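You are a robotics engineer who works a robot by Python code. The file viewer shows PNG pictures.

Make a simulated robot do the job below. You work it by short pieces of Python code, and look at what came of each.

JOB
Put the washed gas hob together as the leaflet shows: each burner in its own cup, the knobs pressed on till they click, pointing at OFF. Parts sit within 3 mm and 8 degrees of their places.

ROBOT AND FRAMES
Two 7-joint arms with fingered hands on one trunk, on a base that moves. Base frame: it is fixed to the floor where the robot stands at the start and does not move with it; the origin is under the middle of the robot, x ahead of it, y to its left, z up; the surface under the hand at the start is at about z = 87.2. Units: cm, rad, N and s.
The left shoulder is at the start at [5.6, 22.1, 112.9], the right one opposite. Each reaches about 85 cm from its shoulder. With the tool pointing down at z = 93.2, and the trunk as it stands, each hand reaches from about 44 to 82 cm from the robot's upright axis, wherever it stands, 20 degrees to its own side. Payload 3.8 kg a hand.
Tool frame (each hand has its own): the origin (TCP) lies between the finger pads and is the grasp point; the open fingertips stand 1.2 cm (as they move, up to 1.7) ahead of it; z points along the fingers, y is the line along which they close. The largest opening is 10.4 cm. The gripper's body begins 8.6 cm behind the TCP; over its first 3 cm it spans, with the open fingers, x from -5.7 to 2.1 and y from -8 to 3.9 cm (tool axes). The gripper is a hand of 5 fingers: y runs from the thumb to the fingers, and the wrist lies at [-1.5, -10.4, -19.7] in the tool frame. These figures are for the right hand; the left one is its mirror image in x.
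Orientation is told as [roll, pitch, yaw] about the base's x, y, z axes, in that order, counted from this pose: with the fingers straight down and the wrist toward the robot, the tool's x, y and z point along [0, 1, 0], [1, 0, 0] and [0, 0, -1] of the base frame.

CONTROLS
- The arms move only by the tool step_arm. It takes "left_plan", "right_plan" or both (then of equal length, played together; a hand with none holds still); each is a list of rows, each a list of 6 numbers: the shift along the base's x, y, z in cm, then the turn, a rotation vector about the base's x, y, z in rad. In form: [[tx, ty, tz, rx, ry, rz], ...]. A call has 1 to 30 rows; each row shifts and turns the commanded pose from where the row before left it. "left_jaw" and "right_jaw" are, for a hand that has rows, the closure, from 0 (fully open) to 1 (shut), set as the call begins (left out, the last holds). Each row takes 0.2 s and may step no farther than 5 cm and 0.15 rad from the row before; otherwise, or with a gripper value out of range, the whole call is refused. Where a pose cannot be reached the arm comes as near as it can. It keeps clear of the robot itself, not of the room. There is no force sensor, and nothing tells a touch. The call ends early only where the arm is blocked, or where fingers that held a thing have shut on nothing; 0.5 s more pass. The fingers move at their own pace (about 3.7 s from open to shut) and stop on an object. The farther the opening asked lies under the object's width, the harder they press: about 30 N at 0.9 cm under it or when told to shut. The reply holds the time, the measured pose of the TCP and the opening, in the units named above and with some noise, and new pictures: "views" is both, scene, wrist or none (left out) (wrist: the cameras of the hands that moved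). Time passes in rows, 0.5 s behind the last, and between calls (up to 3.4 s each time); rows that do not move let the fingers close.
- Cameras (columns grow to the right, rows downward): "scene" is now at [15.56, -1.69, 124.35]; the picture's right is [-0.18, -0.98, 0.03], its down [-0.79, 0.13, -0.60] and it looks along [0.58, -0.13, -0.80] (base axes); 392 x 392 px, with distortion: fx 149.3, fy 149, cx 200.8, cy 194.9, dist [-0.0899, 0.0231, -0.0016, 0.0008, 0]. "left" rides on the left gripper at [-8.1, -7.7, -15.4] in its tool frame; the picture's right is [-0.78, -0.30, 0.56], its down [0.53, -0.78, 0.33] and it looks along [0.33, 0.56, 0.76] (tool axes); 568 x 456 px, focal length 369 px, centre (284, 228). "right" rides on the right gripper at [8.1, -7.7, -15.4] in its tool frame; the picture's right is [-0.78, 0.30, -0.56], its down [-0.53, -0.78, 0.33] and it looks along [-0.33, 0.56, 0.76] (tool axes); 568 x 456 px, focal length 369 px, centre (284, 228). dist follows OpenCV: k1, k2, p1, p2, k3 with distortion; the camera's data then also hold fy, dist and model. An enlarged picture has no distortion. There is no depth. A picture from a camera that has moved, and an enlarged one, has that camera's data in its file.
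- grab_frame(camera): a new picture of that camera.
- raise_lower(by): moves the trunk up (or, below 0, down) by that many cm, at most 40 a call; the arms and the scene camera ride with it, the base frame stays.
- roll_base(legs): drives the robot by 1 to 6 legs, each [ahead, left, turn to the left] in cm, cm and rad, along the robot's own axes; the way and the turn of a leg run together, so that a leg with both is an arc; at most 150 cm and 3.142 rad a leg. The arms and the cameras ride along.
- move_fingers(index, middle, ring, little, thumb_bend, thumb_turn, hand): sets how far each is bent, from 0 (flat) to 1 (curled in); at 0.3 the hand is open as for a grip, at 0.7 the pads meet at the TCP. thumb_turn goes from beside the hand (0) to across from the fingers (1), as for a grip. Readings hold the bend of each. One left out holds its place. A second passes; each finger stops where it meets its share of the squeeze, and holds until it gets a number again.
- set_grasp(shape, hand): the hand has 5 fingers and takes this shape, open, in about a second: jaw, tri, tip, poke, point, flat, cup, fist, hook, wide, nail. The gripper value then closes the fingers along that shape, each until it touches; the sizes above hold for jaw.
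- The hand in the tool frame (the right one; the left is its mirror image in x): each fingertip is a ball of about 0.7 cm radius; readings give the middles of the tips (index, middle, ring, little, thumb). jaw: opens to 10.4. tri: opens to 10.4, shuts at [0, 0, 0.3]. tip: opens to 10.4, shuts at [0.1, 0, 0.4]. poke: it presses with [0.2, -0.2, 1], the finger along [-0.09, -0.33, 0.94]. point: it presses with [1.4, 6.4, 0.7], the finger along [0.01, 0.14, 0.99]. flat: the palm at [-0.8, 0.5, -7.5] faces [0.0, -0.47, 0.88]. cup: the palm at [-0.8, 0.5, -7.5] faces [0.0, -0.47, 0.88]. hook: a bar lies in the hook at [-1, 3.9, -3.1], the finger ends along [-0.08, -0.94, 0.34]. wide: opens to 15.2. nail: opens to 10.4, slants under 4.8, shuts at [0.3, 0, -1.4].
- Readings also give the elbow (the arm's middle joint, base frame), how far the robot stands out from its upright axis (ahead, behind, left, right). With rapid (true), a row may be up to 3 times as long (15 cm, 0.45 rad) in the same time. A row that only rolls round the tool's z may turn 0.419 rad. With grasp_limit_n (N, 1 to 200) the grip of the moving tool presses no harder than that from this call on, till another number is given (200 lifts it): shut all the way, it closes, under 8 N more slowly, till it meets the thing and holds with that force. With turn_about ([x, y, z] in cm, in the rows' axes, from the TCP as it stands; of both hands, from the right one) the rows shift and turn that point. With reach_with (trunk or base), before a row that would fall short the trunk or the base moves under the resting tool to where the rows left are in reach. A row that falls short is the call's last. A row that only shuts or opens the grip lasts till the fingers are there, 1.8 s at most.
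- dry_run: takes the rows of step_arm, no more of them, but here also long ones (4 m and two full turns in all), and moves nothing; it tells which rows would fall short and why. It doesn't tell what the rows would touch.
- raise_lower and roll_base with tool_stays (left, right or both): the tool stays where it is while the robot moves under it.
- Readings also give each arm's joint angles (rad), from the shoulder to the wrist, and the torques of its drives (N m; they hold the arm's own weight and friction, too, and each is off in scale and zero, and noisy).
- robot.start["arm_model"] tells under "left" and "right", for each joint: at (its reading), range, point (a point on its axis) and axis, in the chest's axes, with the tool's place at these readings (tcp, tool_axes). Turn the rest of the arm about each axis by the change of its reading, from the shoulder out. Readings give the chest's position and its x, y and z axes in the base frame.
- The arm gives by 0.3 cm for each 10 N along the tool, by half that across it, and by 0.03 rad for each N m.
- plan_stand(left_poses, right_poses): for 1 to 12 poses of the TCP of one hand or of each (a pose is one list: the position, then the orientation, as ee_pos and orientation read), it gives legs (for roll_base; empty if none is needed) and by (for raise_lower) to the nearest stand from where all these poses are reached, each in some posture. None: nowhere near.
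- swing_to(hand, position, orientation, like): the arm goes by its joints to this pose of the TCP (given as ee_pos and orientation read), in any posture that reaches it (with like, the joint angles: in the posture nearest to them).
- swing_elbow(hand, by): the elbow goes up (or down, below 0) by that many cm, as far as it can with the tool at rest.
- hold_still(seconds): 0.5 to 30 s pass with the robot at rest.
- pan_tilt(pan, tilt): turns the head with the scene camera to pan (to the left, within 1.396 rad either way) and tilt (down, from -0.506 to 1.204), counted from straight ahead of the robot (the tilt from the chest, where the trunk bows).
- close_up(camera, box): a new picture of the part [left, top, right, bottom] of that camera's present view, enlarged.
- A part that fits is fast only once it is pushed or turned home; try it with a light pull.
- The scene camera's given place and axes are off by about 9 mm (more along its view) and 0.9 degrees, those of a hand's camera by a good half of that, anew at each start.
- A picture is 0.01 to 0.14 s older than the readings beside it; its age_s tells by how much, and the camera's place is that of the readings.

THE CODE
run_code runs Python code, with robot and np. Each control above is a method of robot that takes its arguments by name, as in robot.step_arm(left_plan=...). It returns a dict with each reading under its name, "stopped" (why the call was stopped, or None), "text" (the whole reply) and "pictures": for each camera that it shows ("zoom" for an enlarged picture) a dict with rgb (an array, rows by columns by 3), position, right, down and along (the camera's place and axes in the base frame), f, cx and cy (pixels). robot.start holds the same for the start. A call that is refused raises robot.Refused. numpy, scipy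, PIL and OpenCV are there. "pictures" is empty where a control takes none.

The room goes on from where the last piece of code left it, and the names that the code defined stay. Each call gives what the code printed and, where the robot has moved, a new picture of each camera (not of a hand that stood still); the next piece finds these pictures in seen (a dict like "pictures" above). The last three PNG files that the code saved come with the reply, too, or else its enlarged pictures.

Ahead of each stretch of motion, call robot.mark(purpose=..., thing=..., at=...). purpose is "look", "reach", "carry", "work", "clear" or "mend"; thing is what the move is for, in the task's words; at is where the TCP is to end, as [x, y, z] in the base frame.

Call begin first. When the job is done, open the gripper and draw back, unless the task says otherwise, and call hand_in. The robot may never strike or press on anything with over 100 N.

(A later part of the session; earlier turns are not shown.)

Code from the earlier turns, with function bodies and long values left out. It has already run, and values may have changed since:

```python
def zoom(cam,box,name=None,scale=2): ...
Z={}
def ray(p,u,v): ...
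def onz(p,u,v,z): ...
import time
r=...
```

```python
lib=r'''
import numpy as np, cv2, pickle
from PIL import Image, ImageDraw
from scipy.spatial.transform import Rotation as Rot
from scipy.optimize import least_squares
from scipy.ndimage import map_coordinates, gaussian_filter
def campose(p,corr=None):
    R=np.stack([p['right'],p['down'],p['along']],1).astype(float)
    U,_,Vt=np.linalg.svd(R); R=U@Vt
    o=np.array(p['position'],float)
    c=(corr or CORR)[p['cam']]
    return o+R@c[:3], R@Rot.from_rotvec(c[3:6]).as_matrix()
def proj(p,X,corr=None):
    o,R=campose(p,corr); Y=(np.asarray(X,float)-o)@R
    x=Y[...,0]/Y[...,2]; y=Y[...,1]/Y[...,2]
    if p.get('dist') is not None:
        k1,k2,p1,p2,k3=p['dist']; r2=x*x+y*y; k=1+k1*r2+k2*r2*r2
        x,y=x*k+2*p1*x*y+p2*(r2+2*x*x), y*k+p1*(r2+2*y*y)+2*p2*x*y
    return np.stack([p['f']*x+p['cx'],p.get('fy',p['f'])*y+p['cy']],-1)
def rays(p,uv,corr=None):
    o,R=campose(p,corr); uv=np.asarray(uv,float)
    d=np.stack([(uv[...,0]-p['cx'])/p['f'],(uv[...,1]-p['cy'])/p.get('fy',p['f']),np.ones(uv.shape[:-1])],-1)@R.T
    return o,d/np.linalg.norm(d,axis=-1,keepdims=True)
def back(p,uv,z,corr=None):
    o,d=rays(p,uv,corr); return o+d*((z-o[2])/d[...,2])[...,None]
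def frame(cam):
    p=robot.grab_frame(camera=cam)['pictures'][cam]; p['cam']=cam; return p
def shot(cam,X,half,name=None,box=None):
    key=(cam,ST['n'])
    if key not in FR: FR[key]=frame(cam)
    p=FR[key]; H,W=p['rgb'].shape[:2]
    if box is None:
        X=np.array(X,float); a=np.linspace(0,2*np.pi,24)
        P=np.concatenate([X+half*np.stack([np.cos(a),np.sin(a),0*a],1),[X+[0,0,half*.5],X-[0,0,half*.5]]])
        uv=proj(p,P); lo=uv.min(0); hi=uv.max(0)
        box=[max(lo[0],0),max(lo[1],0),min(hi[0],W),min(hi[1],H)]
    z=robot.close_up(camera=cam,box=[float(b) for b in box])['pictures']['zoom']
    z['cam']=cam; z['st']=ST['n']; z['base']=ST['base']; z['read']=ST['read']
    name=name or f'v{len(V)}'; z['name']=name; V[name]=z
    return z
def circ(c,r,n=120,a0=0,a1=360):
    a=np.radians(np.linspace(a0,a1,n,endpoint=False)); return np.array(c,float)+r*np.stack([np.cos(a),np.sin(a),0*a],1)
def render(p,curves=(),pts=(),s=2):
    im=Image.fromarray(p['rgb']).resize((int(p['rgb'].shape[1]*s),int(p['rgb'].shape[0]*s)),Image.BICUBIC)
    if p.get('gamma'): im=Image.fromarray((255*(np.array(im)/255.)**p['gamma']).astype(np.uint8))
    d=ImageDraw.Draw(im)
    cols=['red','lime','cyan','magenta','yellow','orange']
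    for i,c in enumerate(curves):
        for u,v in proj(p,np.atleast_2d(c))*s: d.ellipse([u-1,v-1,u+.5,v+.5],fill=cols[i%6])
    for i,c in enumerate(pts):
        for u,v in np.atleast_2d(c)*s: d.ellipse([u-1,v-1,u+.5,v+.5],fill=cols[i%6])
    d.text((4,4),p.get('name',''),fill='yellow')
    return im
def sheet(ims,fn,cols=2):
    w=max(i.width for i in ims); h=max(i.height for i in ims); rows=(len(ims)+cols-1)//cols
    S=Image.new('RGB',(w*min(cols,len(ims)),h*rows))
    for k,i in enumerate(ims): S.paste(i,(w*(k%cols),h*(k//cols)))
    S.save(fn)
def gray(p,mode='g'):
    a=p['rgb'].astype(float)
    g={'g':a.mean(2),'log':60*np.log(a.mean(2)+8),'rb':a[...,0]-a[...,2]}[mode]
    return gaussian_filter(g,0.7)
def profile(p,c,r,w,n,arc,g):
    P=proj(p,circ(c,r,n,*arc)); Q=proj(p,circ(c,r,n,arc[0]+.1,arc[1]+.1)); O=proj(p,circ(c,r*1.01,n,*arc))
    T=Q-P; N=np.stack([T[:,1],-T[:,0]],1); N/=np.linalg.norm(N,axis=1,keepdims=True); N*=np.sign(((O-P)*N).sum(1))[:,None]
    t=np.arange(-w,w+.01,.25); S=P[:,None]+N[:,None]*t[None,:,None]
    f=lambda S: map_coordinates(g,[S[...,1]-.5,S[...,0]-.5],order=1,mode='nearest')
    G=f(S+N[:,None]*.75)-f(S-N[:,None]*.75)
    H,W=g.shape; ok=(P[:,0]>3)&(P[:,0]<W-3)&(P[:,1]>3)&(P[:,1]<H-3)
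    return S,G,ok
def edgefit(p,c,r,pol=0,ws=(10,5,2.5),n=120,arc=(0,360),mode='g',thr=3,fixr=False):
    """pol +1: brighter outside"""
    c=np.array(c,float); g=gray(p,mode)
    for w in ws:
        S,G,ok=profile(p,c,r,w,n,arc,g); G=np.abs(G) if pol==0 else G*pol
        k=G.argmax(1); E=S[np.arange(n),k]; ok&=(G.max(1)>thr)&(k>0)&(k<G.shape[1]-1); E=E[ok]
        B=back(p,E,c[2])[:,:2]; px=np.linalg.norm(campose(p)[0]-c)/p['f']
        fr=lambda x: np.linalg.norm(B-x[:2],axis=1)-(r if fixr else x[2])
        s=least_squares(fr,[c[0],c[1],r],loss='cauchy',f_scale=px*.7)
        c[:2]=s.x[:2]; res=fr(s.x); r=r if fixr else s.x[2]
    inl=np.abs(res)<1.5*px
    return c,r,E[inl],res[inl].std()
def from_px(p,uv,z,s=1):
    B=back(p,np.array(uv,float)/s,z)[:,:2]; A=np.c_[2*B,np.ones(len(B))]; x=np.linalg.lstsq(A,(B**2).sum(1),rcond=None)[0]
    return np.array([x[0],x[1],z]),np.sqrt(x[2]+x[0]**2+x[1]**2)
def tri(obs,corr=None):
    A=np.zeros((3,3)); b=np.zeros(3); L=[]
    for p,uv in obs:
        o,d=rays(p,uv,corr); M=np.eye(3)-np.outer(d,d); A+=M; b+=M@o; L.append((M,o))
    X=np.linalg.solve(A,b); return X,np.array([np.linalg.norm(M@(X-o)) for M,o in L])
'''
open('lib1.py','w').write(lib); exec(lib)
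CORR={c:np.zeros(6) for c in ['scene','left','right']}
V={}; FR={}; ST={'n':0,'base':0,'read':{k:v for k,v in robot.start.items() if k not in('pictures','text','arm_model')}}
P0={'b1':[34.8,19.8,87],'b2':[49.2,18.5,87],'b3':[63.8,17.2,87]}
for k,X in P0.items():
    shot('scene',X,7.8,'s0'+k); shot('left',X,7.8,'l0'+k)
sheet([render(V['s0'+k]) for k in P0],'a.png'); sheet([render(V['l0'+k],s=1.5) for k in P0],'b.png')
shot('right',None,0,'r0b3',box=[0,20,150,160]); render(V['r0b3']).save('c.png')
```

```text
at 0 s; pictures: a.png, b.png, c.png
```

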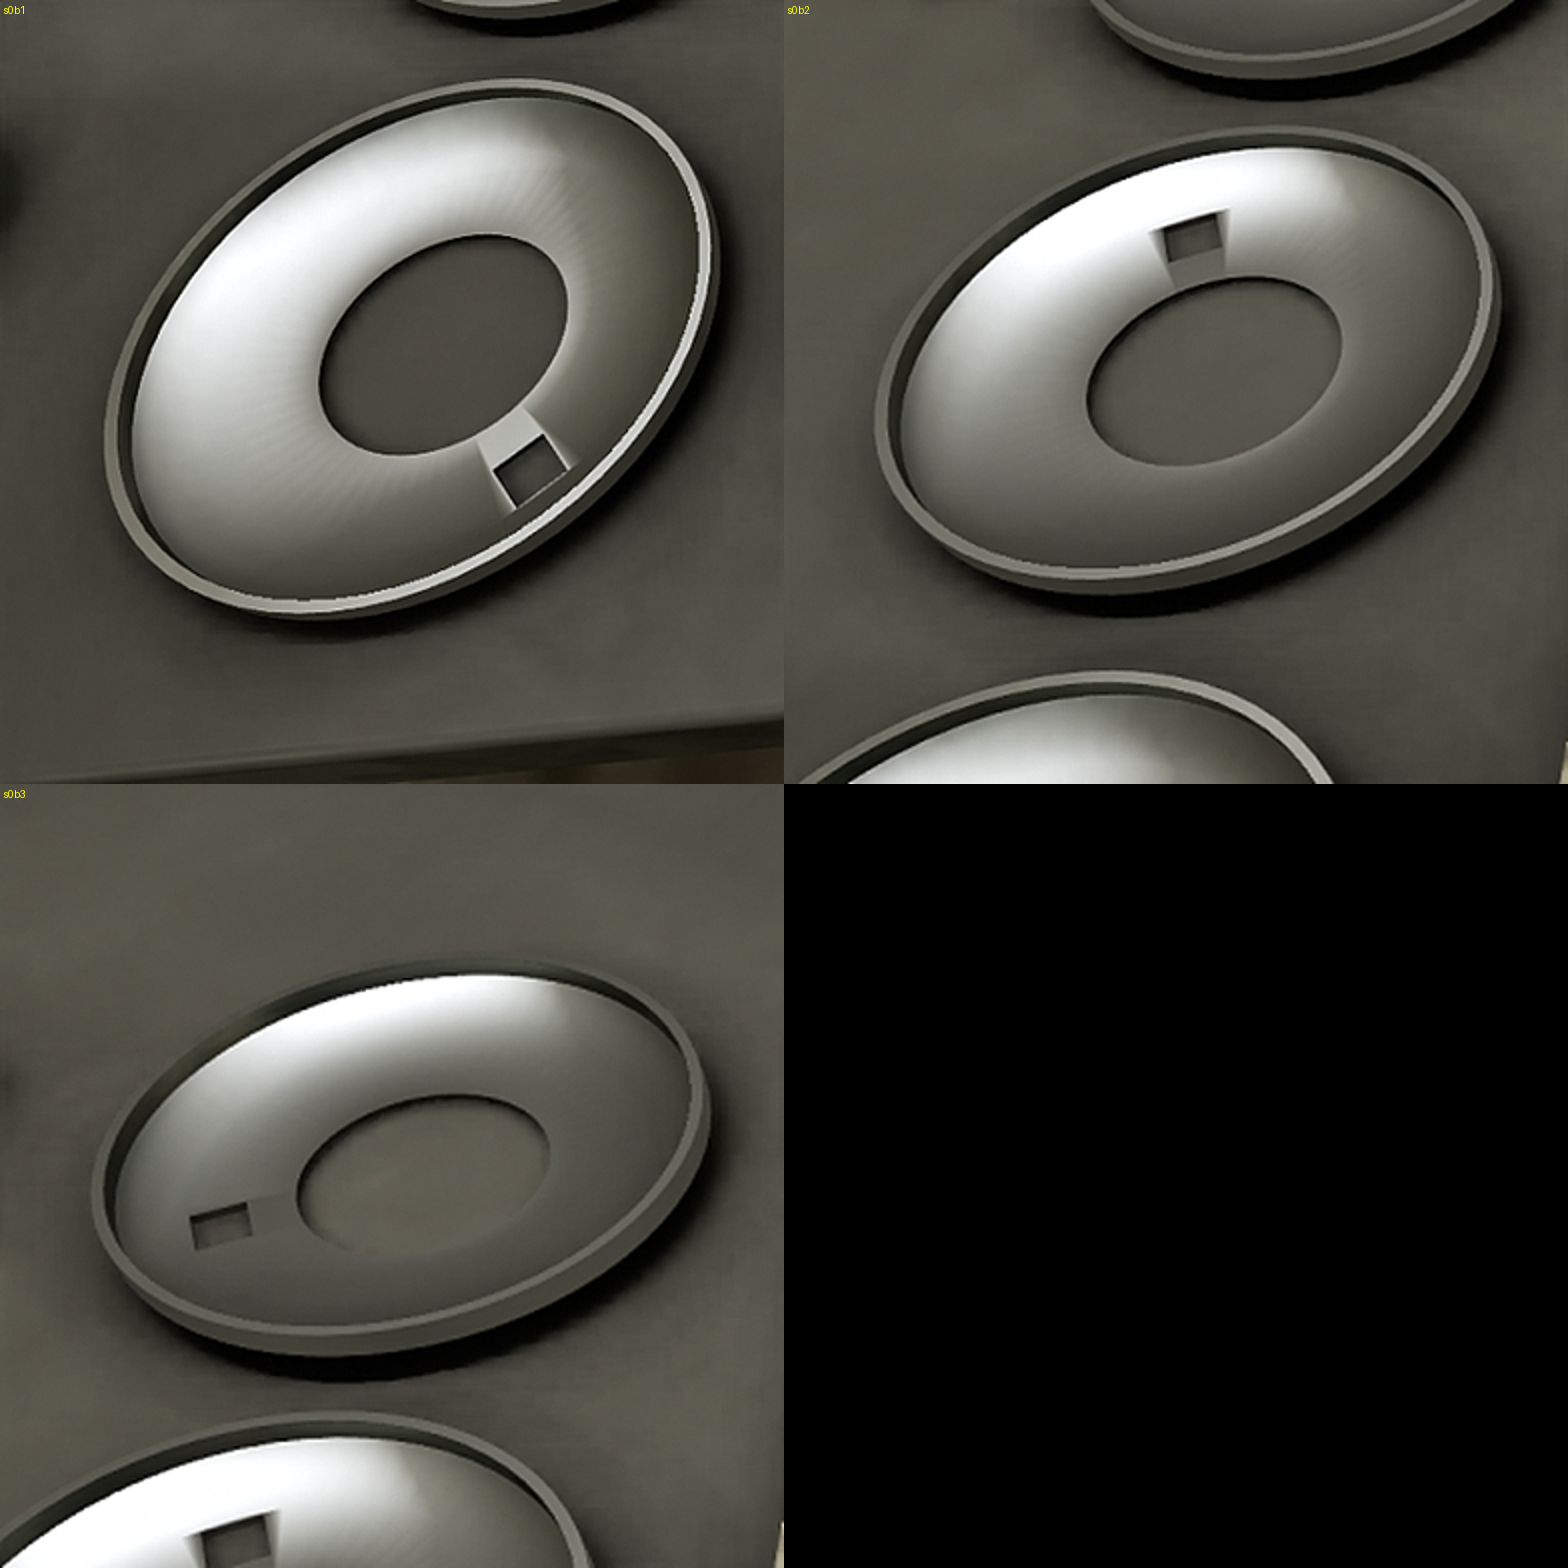

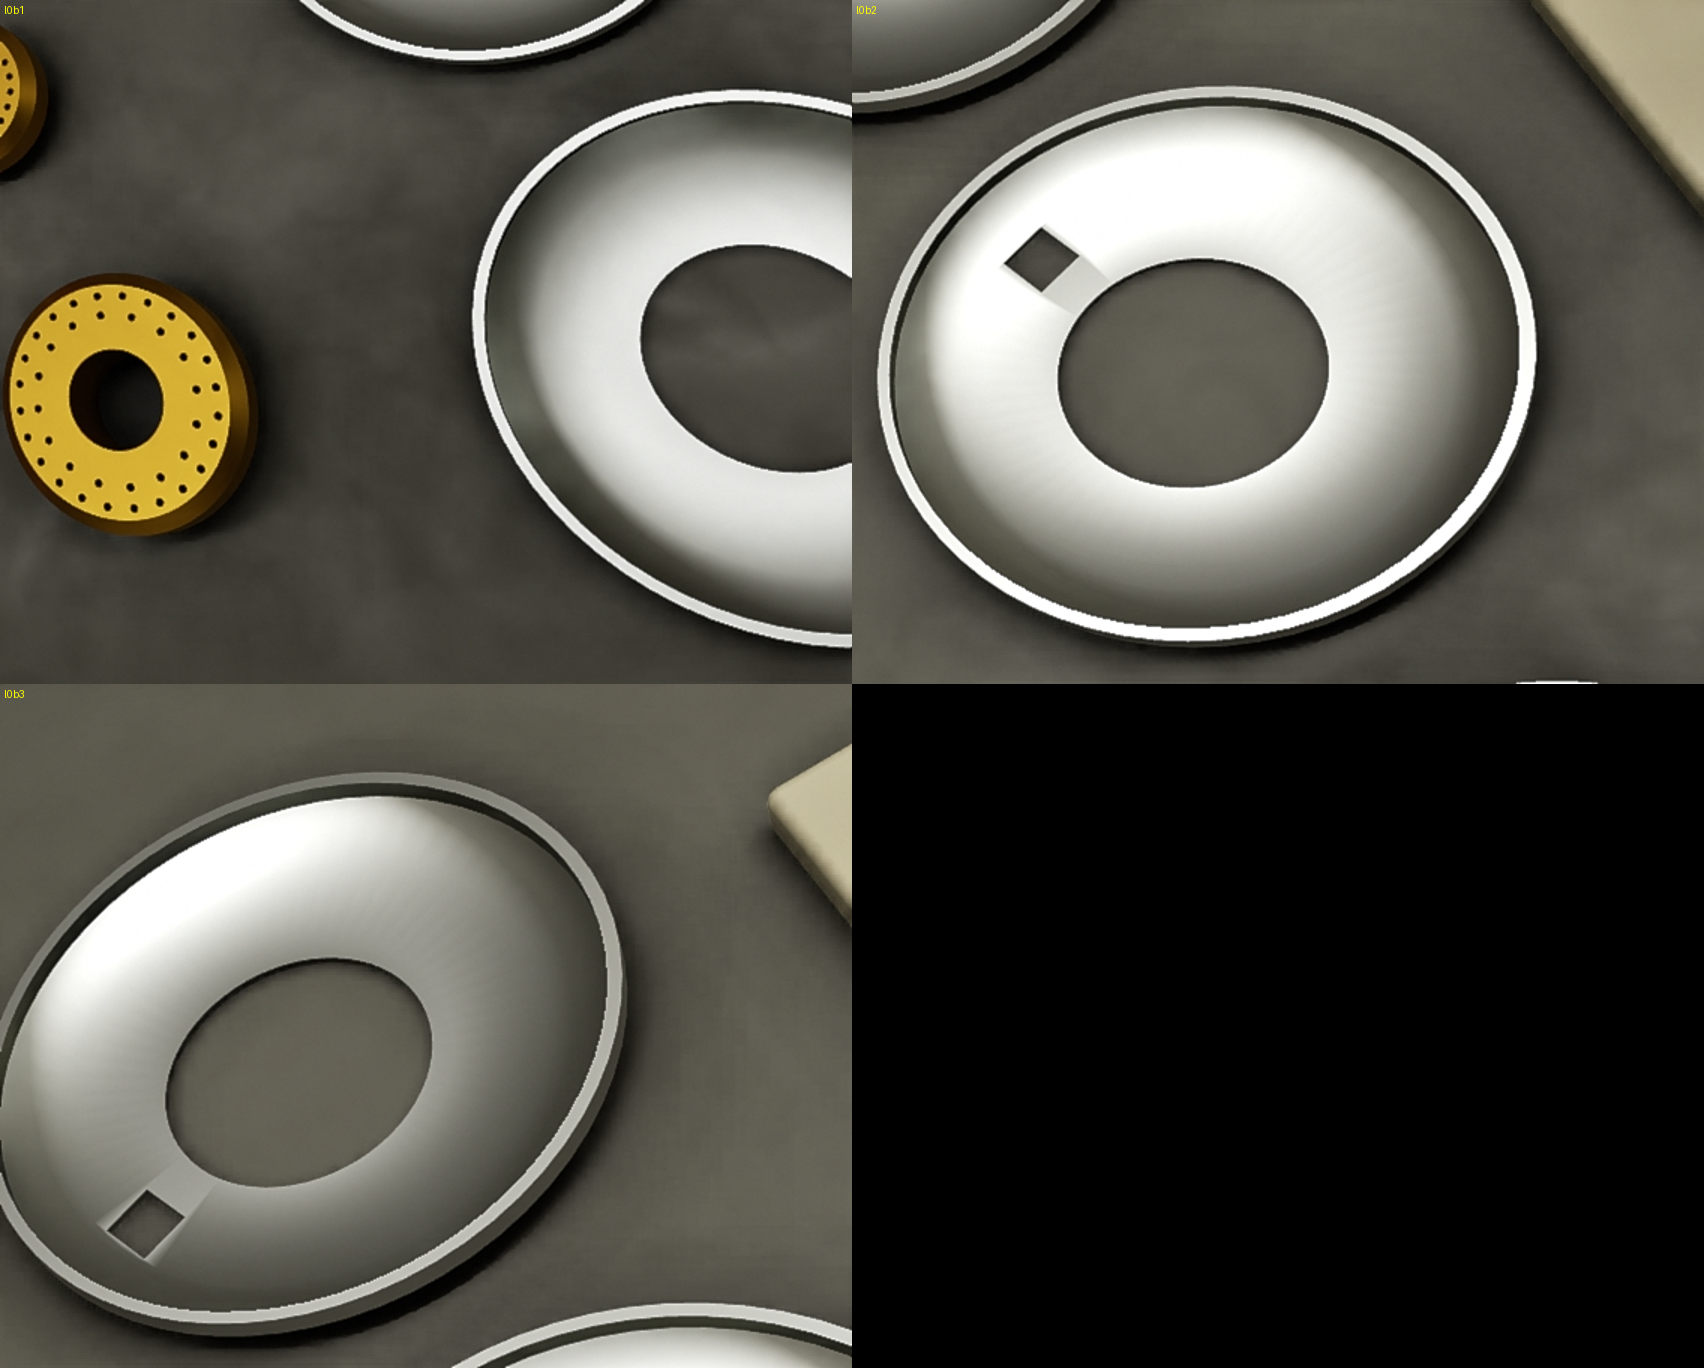

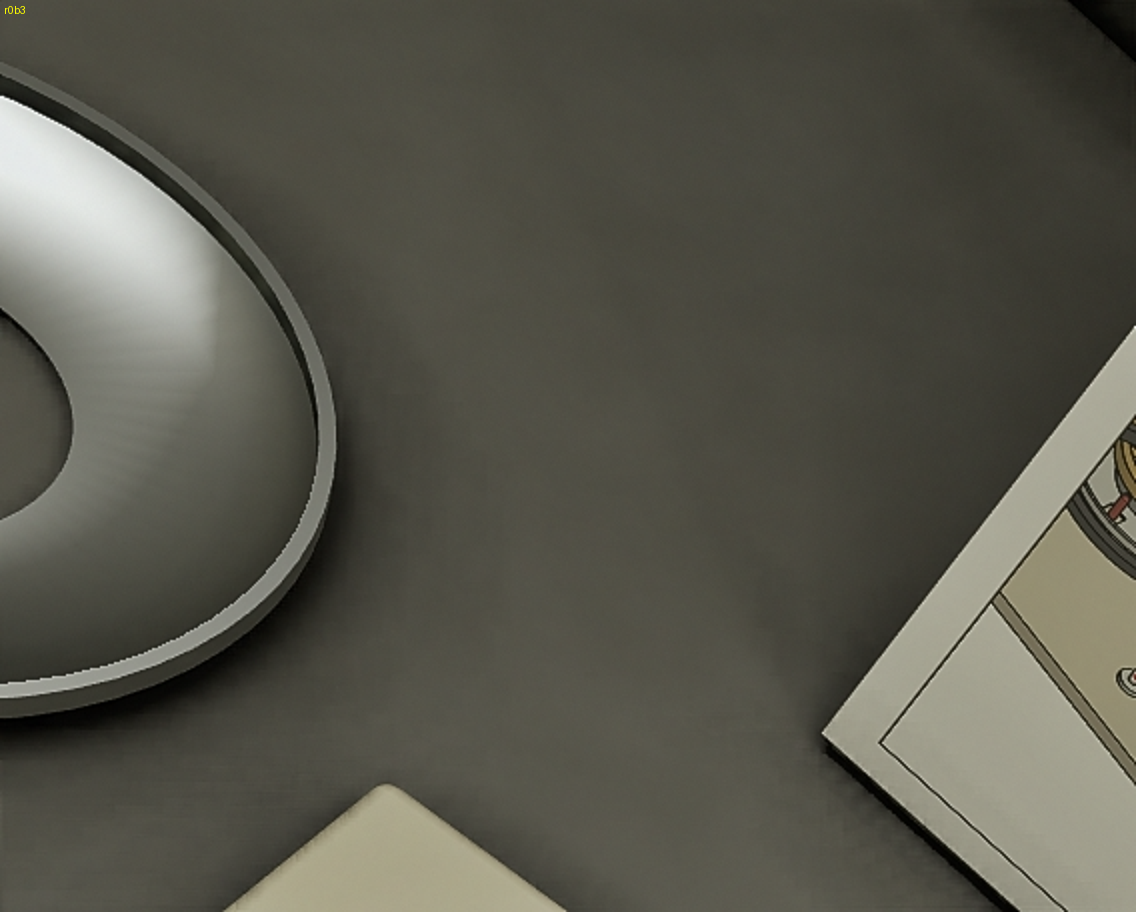

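```python
P0.update({'cL':[43.75,-.58,88.5],'cM':[49.2,-17.5,88.5],'cR':[41.1,-33.4,88.5],'sp1':[32.8,-8.6,87.7],'sp2':[32.1,-15.9,87.7],'sp3':[31.5,-23.2,87.7],'uS':[50.1,34.3,88],'uL':[40,33.8,88],'uM':[75,-48.3,88],'k1':[67.7,28.2,87.4],'k2':[39.8,-70,87.2],'k3':[34.2,-68.3,87.2]})
for k in ['cL','cM','cR','sp1','sp2','sp3','uS','uL','uM','k1','k2','k3']: shot('scene',P0[k],4,'s0'+k)
sheet([render(V['s0'+k]) for k in ['cL','cM','cR','sp2']],'a.png')
for k in ['uS','uL','uM','k1','k2','k3']: V['s0'+k]['gamma']=.55
sheet([render(V['s0'+k]) for k in ['uS','uL','uM','k1']],'b.png')
sheet([render(V['s0'+k]) for k in ['k2','k3','sp1','sp3']],'c.png')
```

```text
at 0 s; pictures: a.png, b.png, c.png
```

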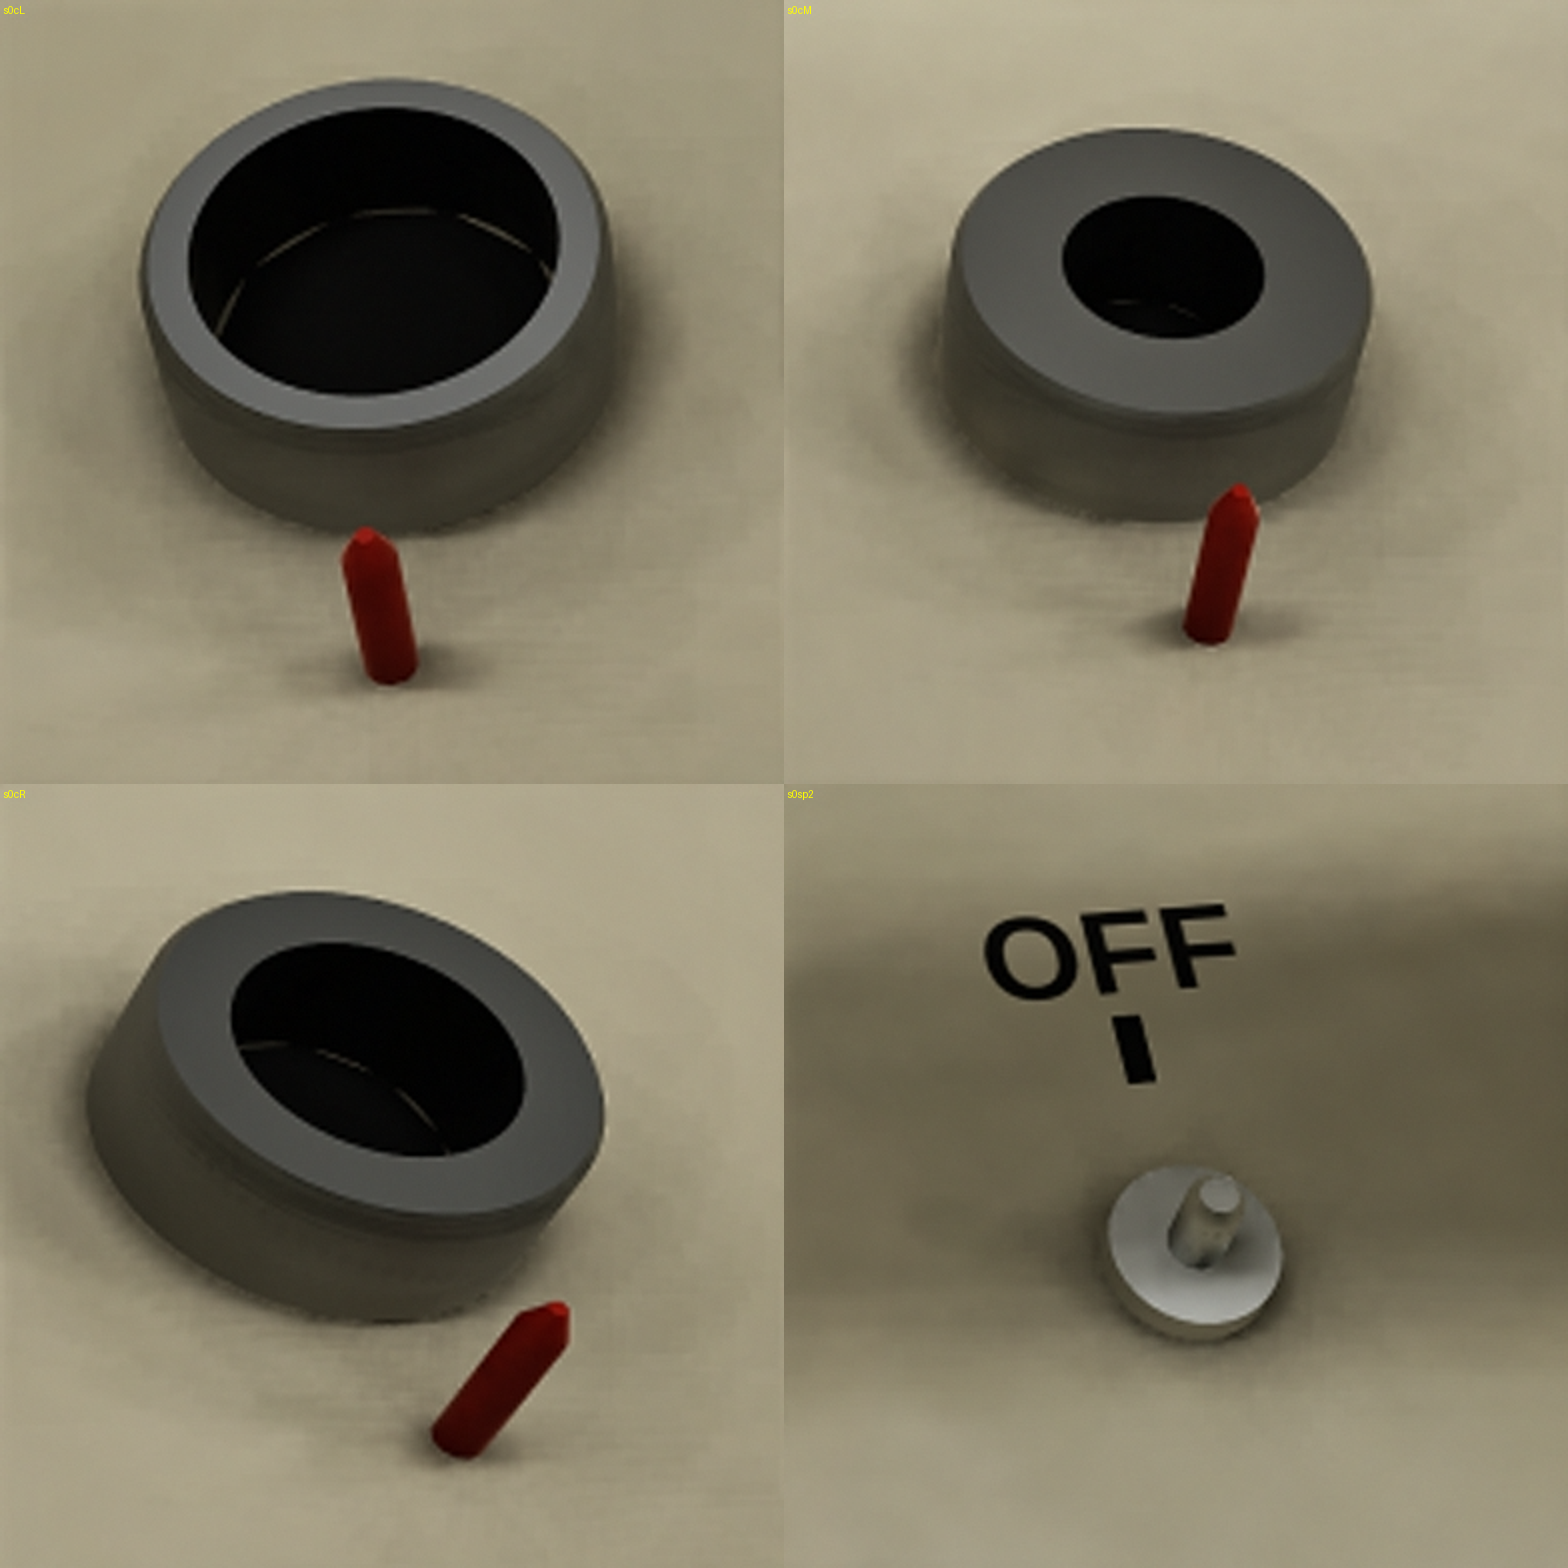

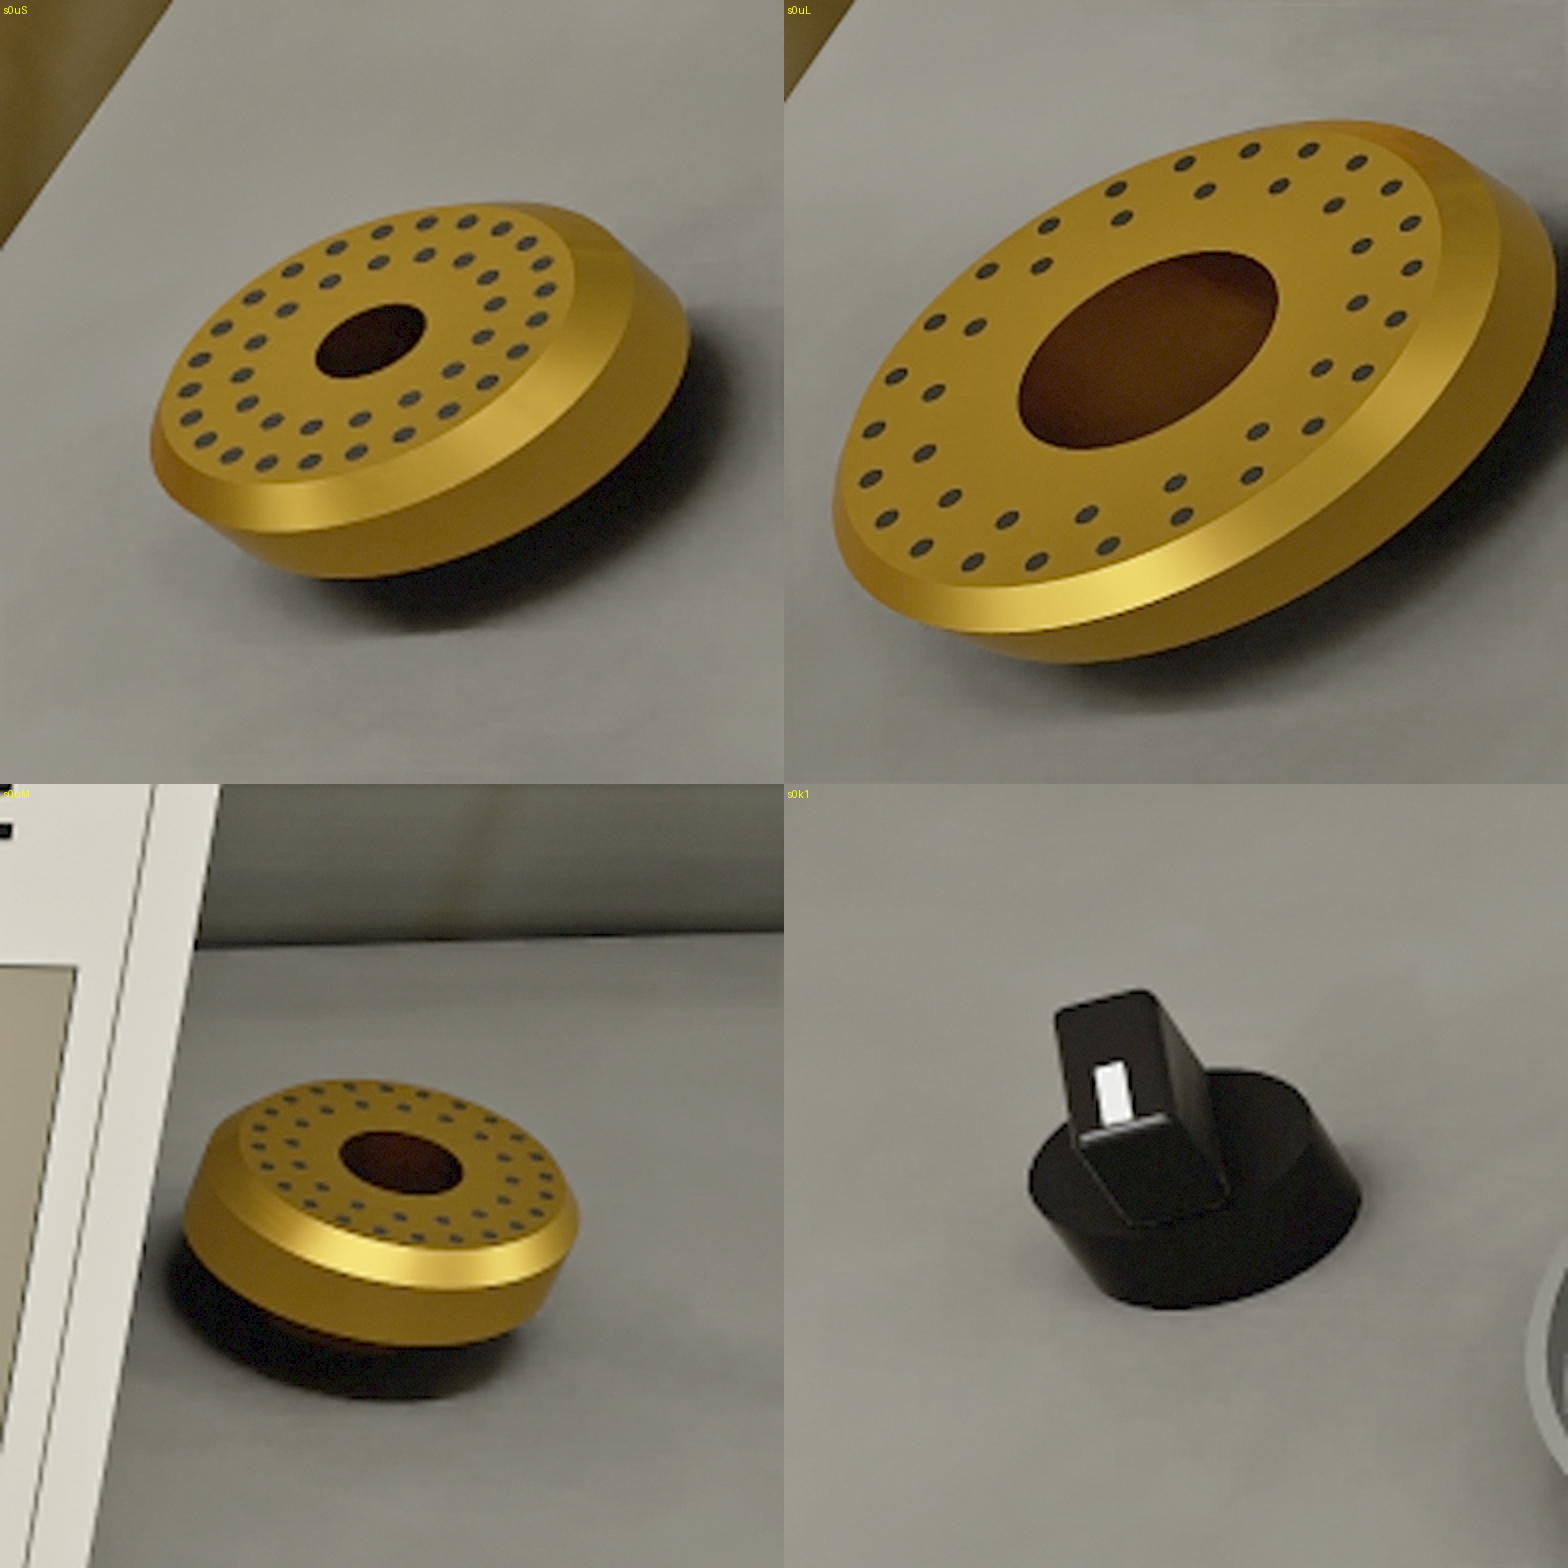

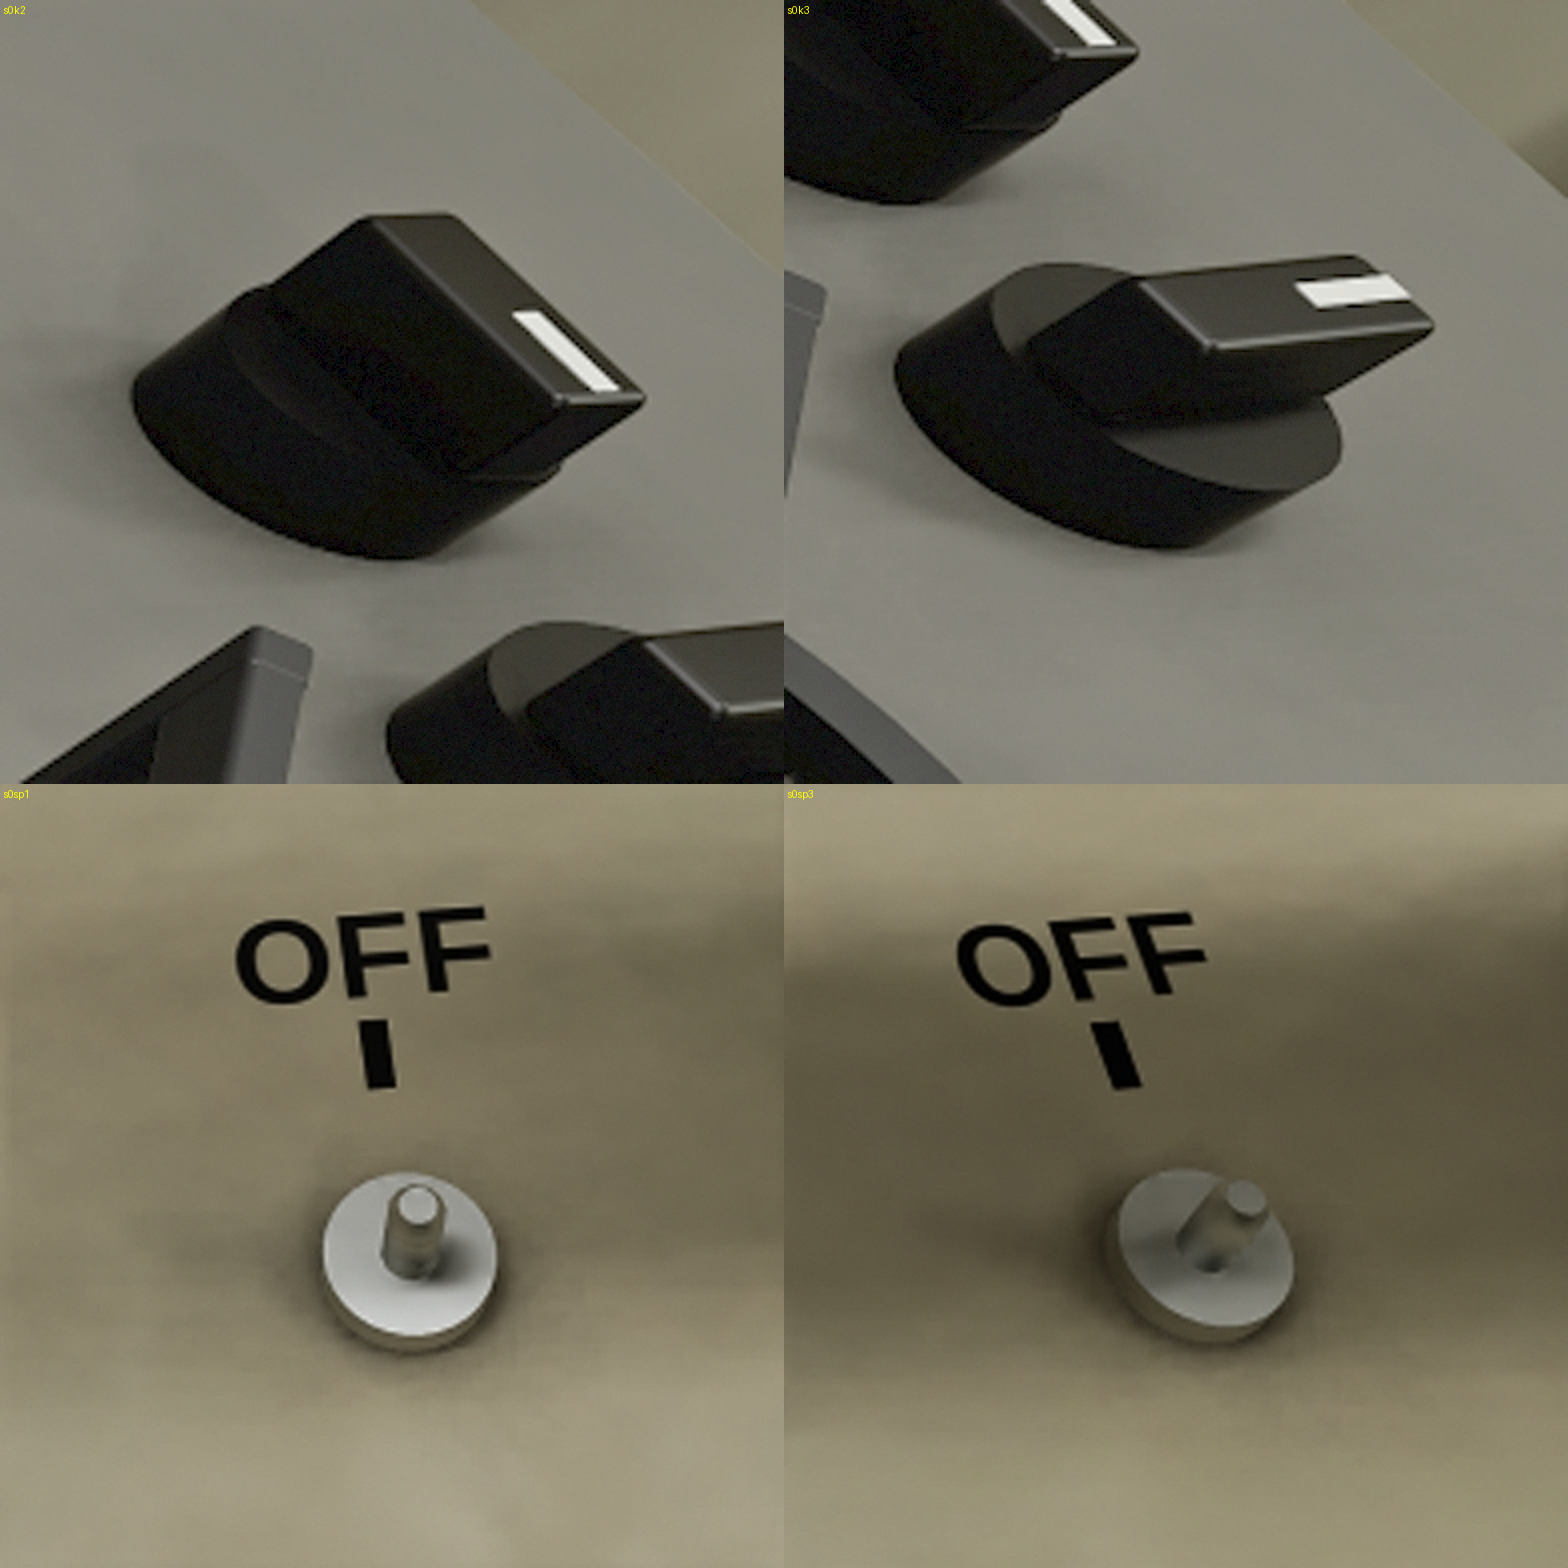

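```python
for k in ['uS','uL','k1']: shot('left',P0[k],4.5,'l0'+k)
for k in ['cL','cM']: shot('right',P0[k],4.5,'r0'+k)
shot('left',None,0,'l0leaf',box=[460,0,568,115])
shot('scene',None,0,'s0leafL',box=[143,110,203,170])
shot('scene',None,0,'s0leafT',box=[215,55,280,120])
shot('right',None,0,'r0leafT',box=[400,110,550,230])
V['l0k1']['gamma']=.55
sheet([render(V[k],s=1.5) for k in ['l0uS','l0k1','l0leaf','r0leafT']],'a.png')
sheet([render(V[k],s=1.5) for k in ['r0cL','r0cM']],'b.png')
sheet([render(V[k],s=2) for k in ['s0leafL','s0leafT']],'c.png')
```

```text
at 0 s; pictures: a.png, b.png, c.png
```

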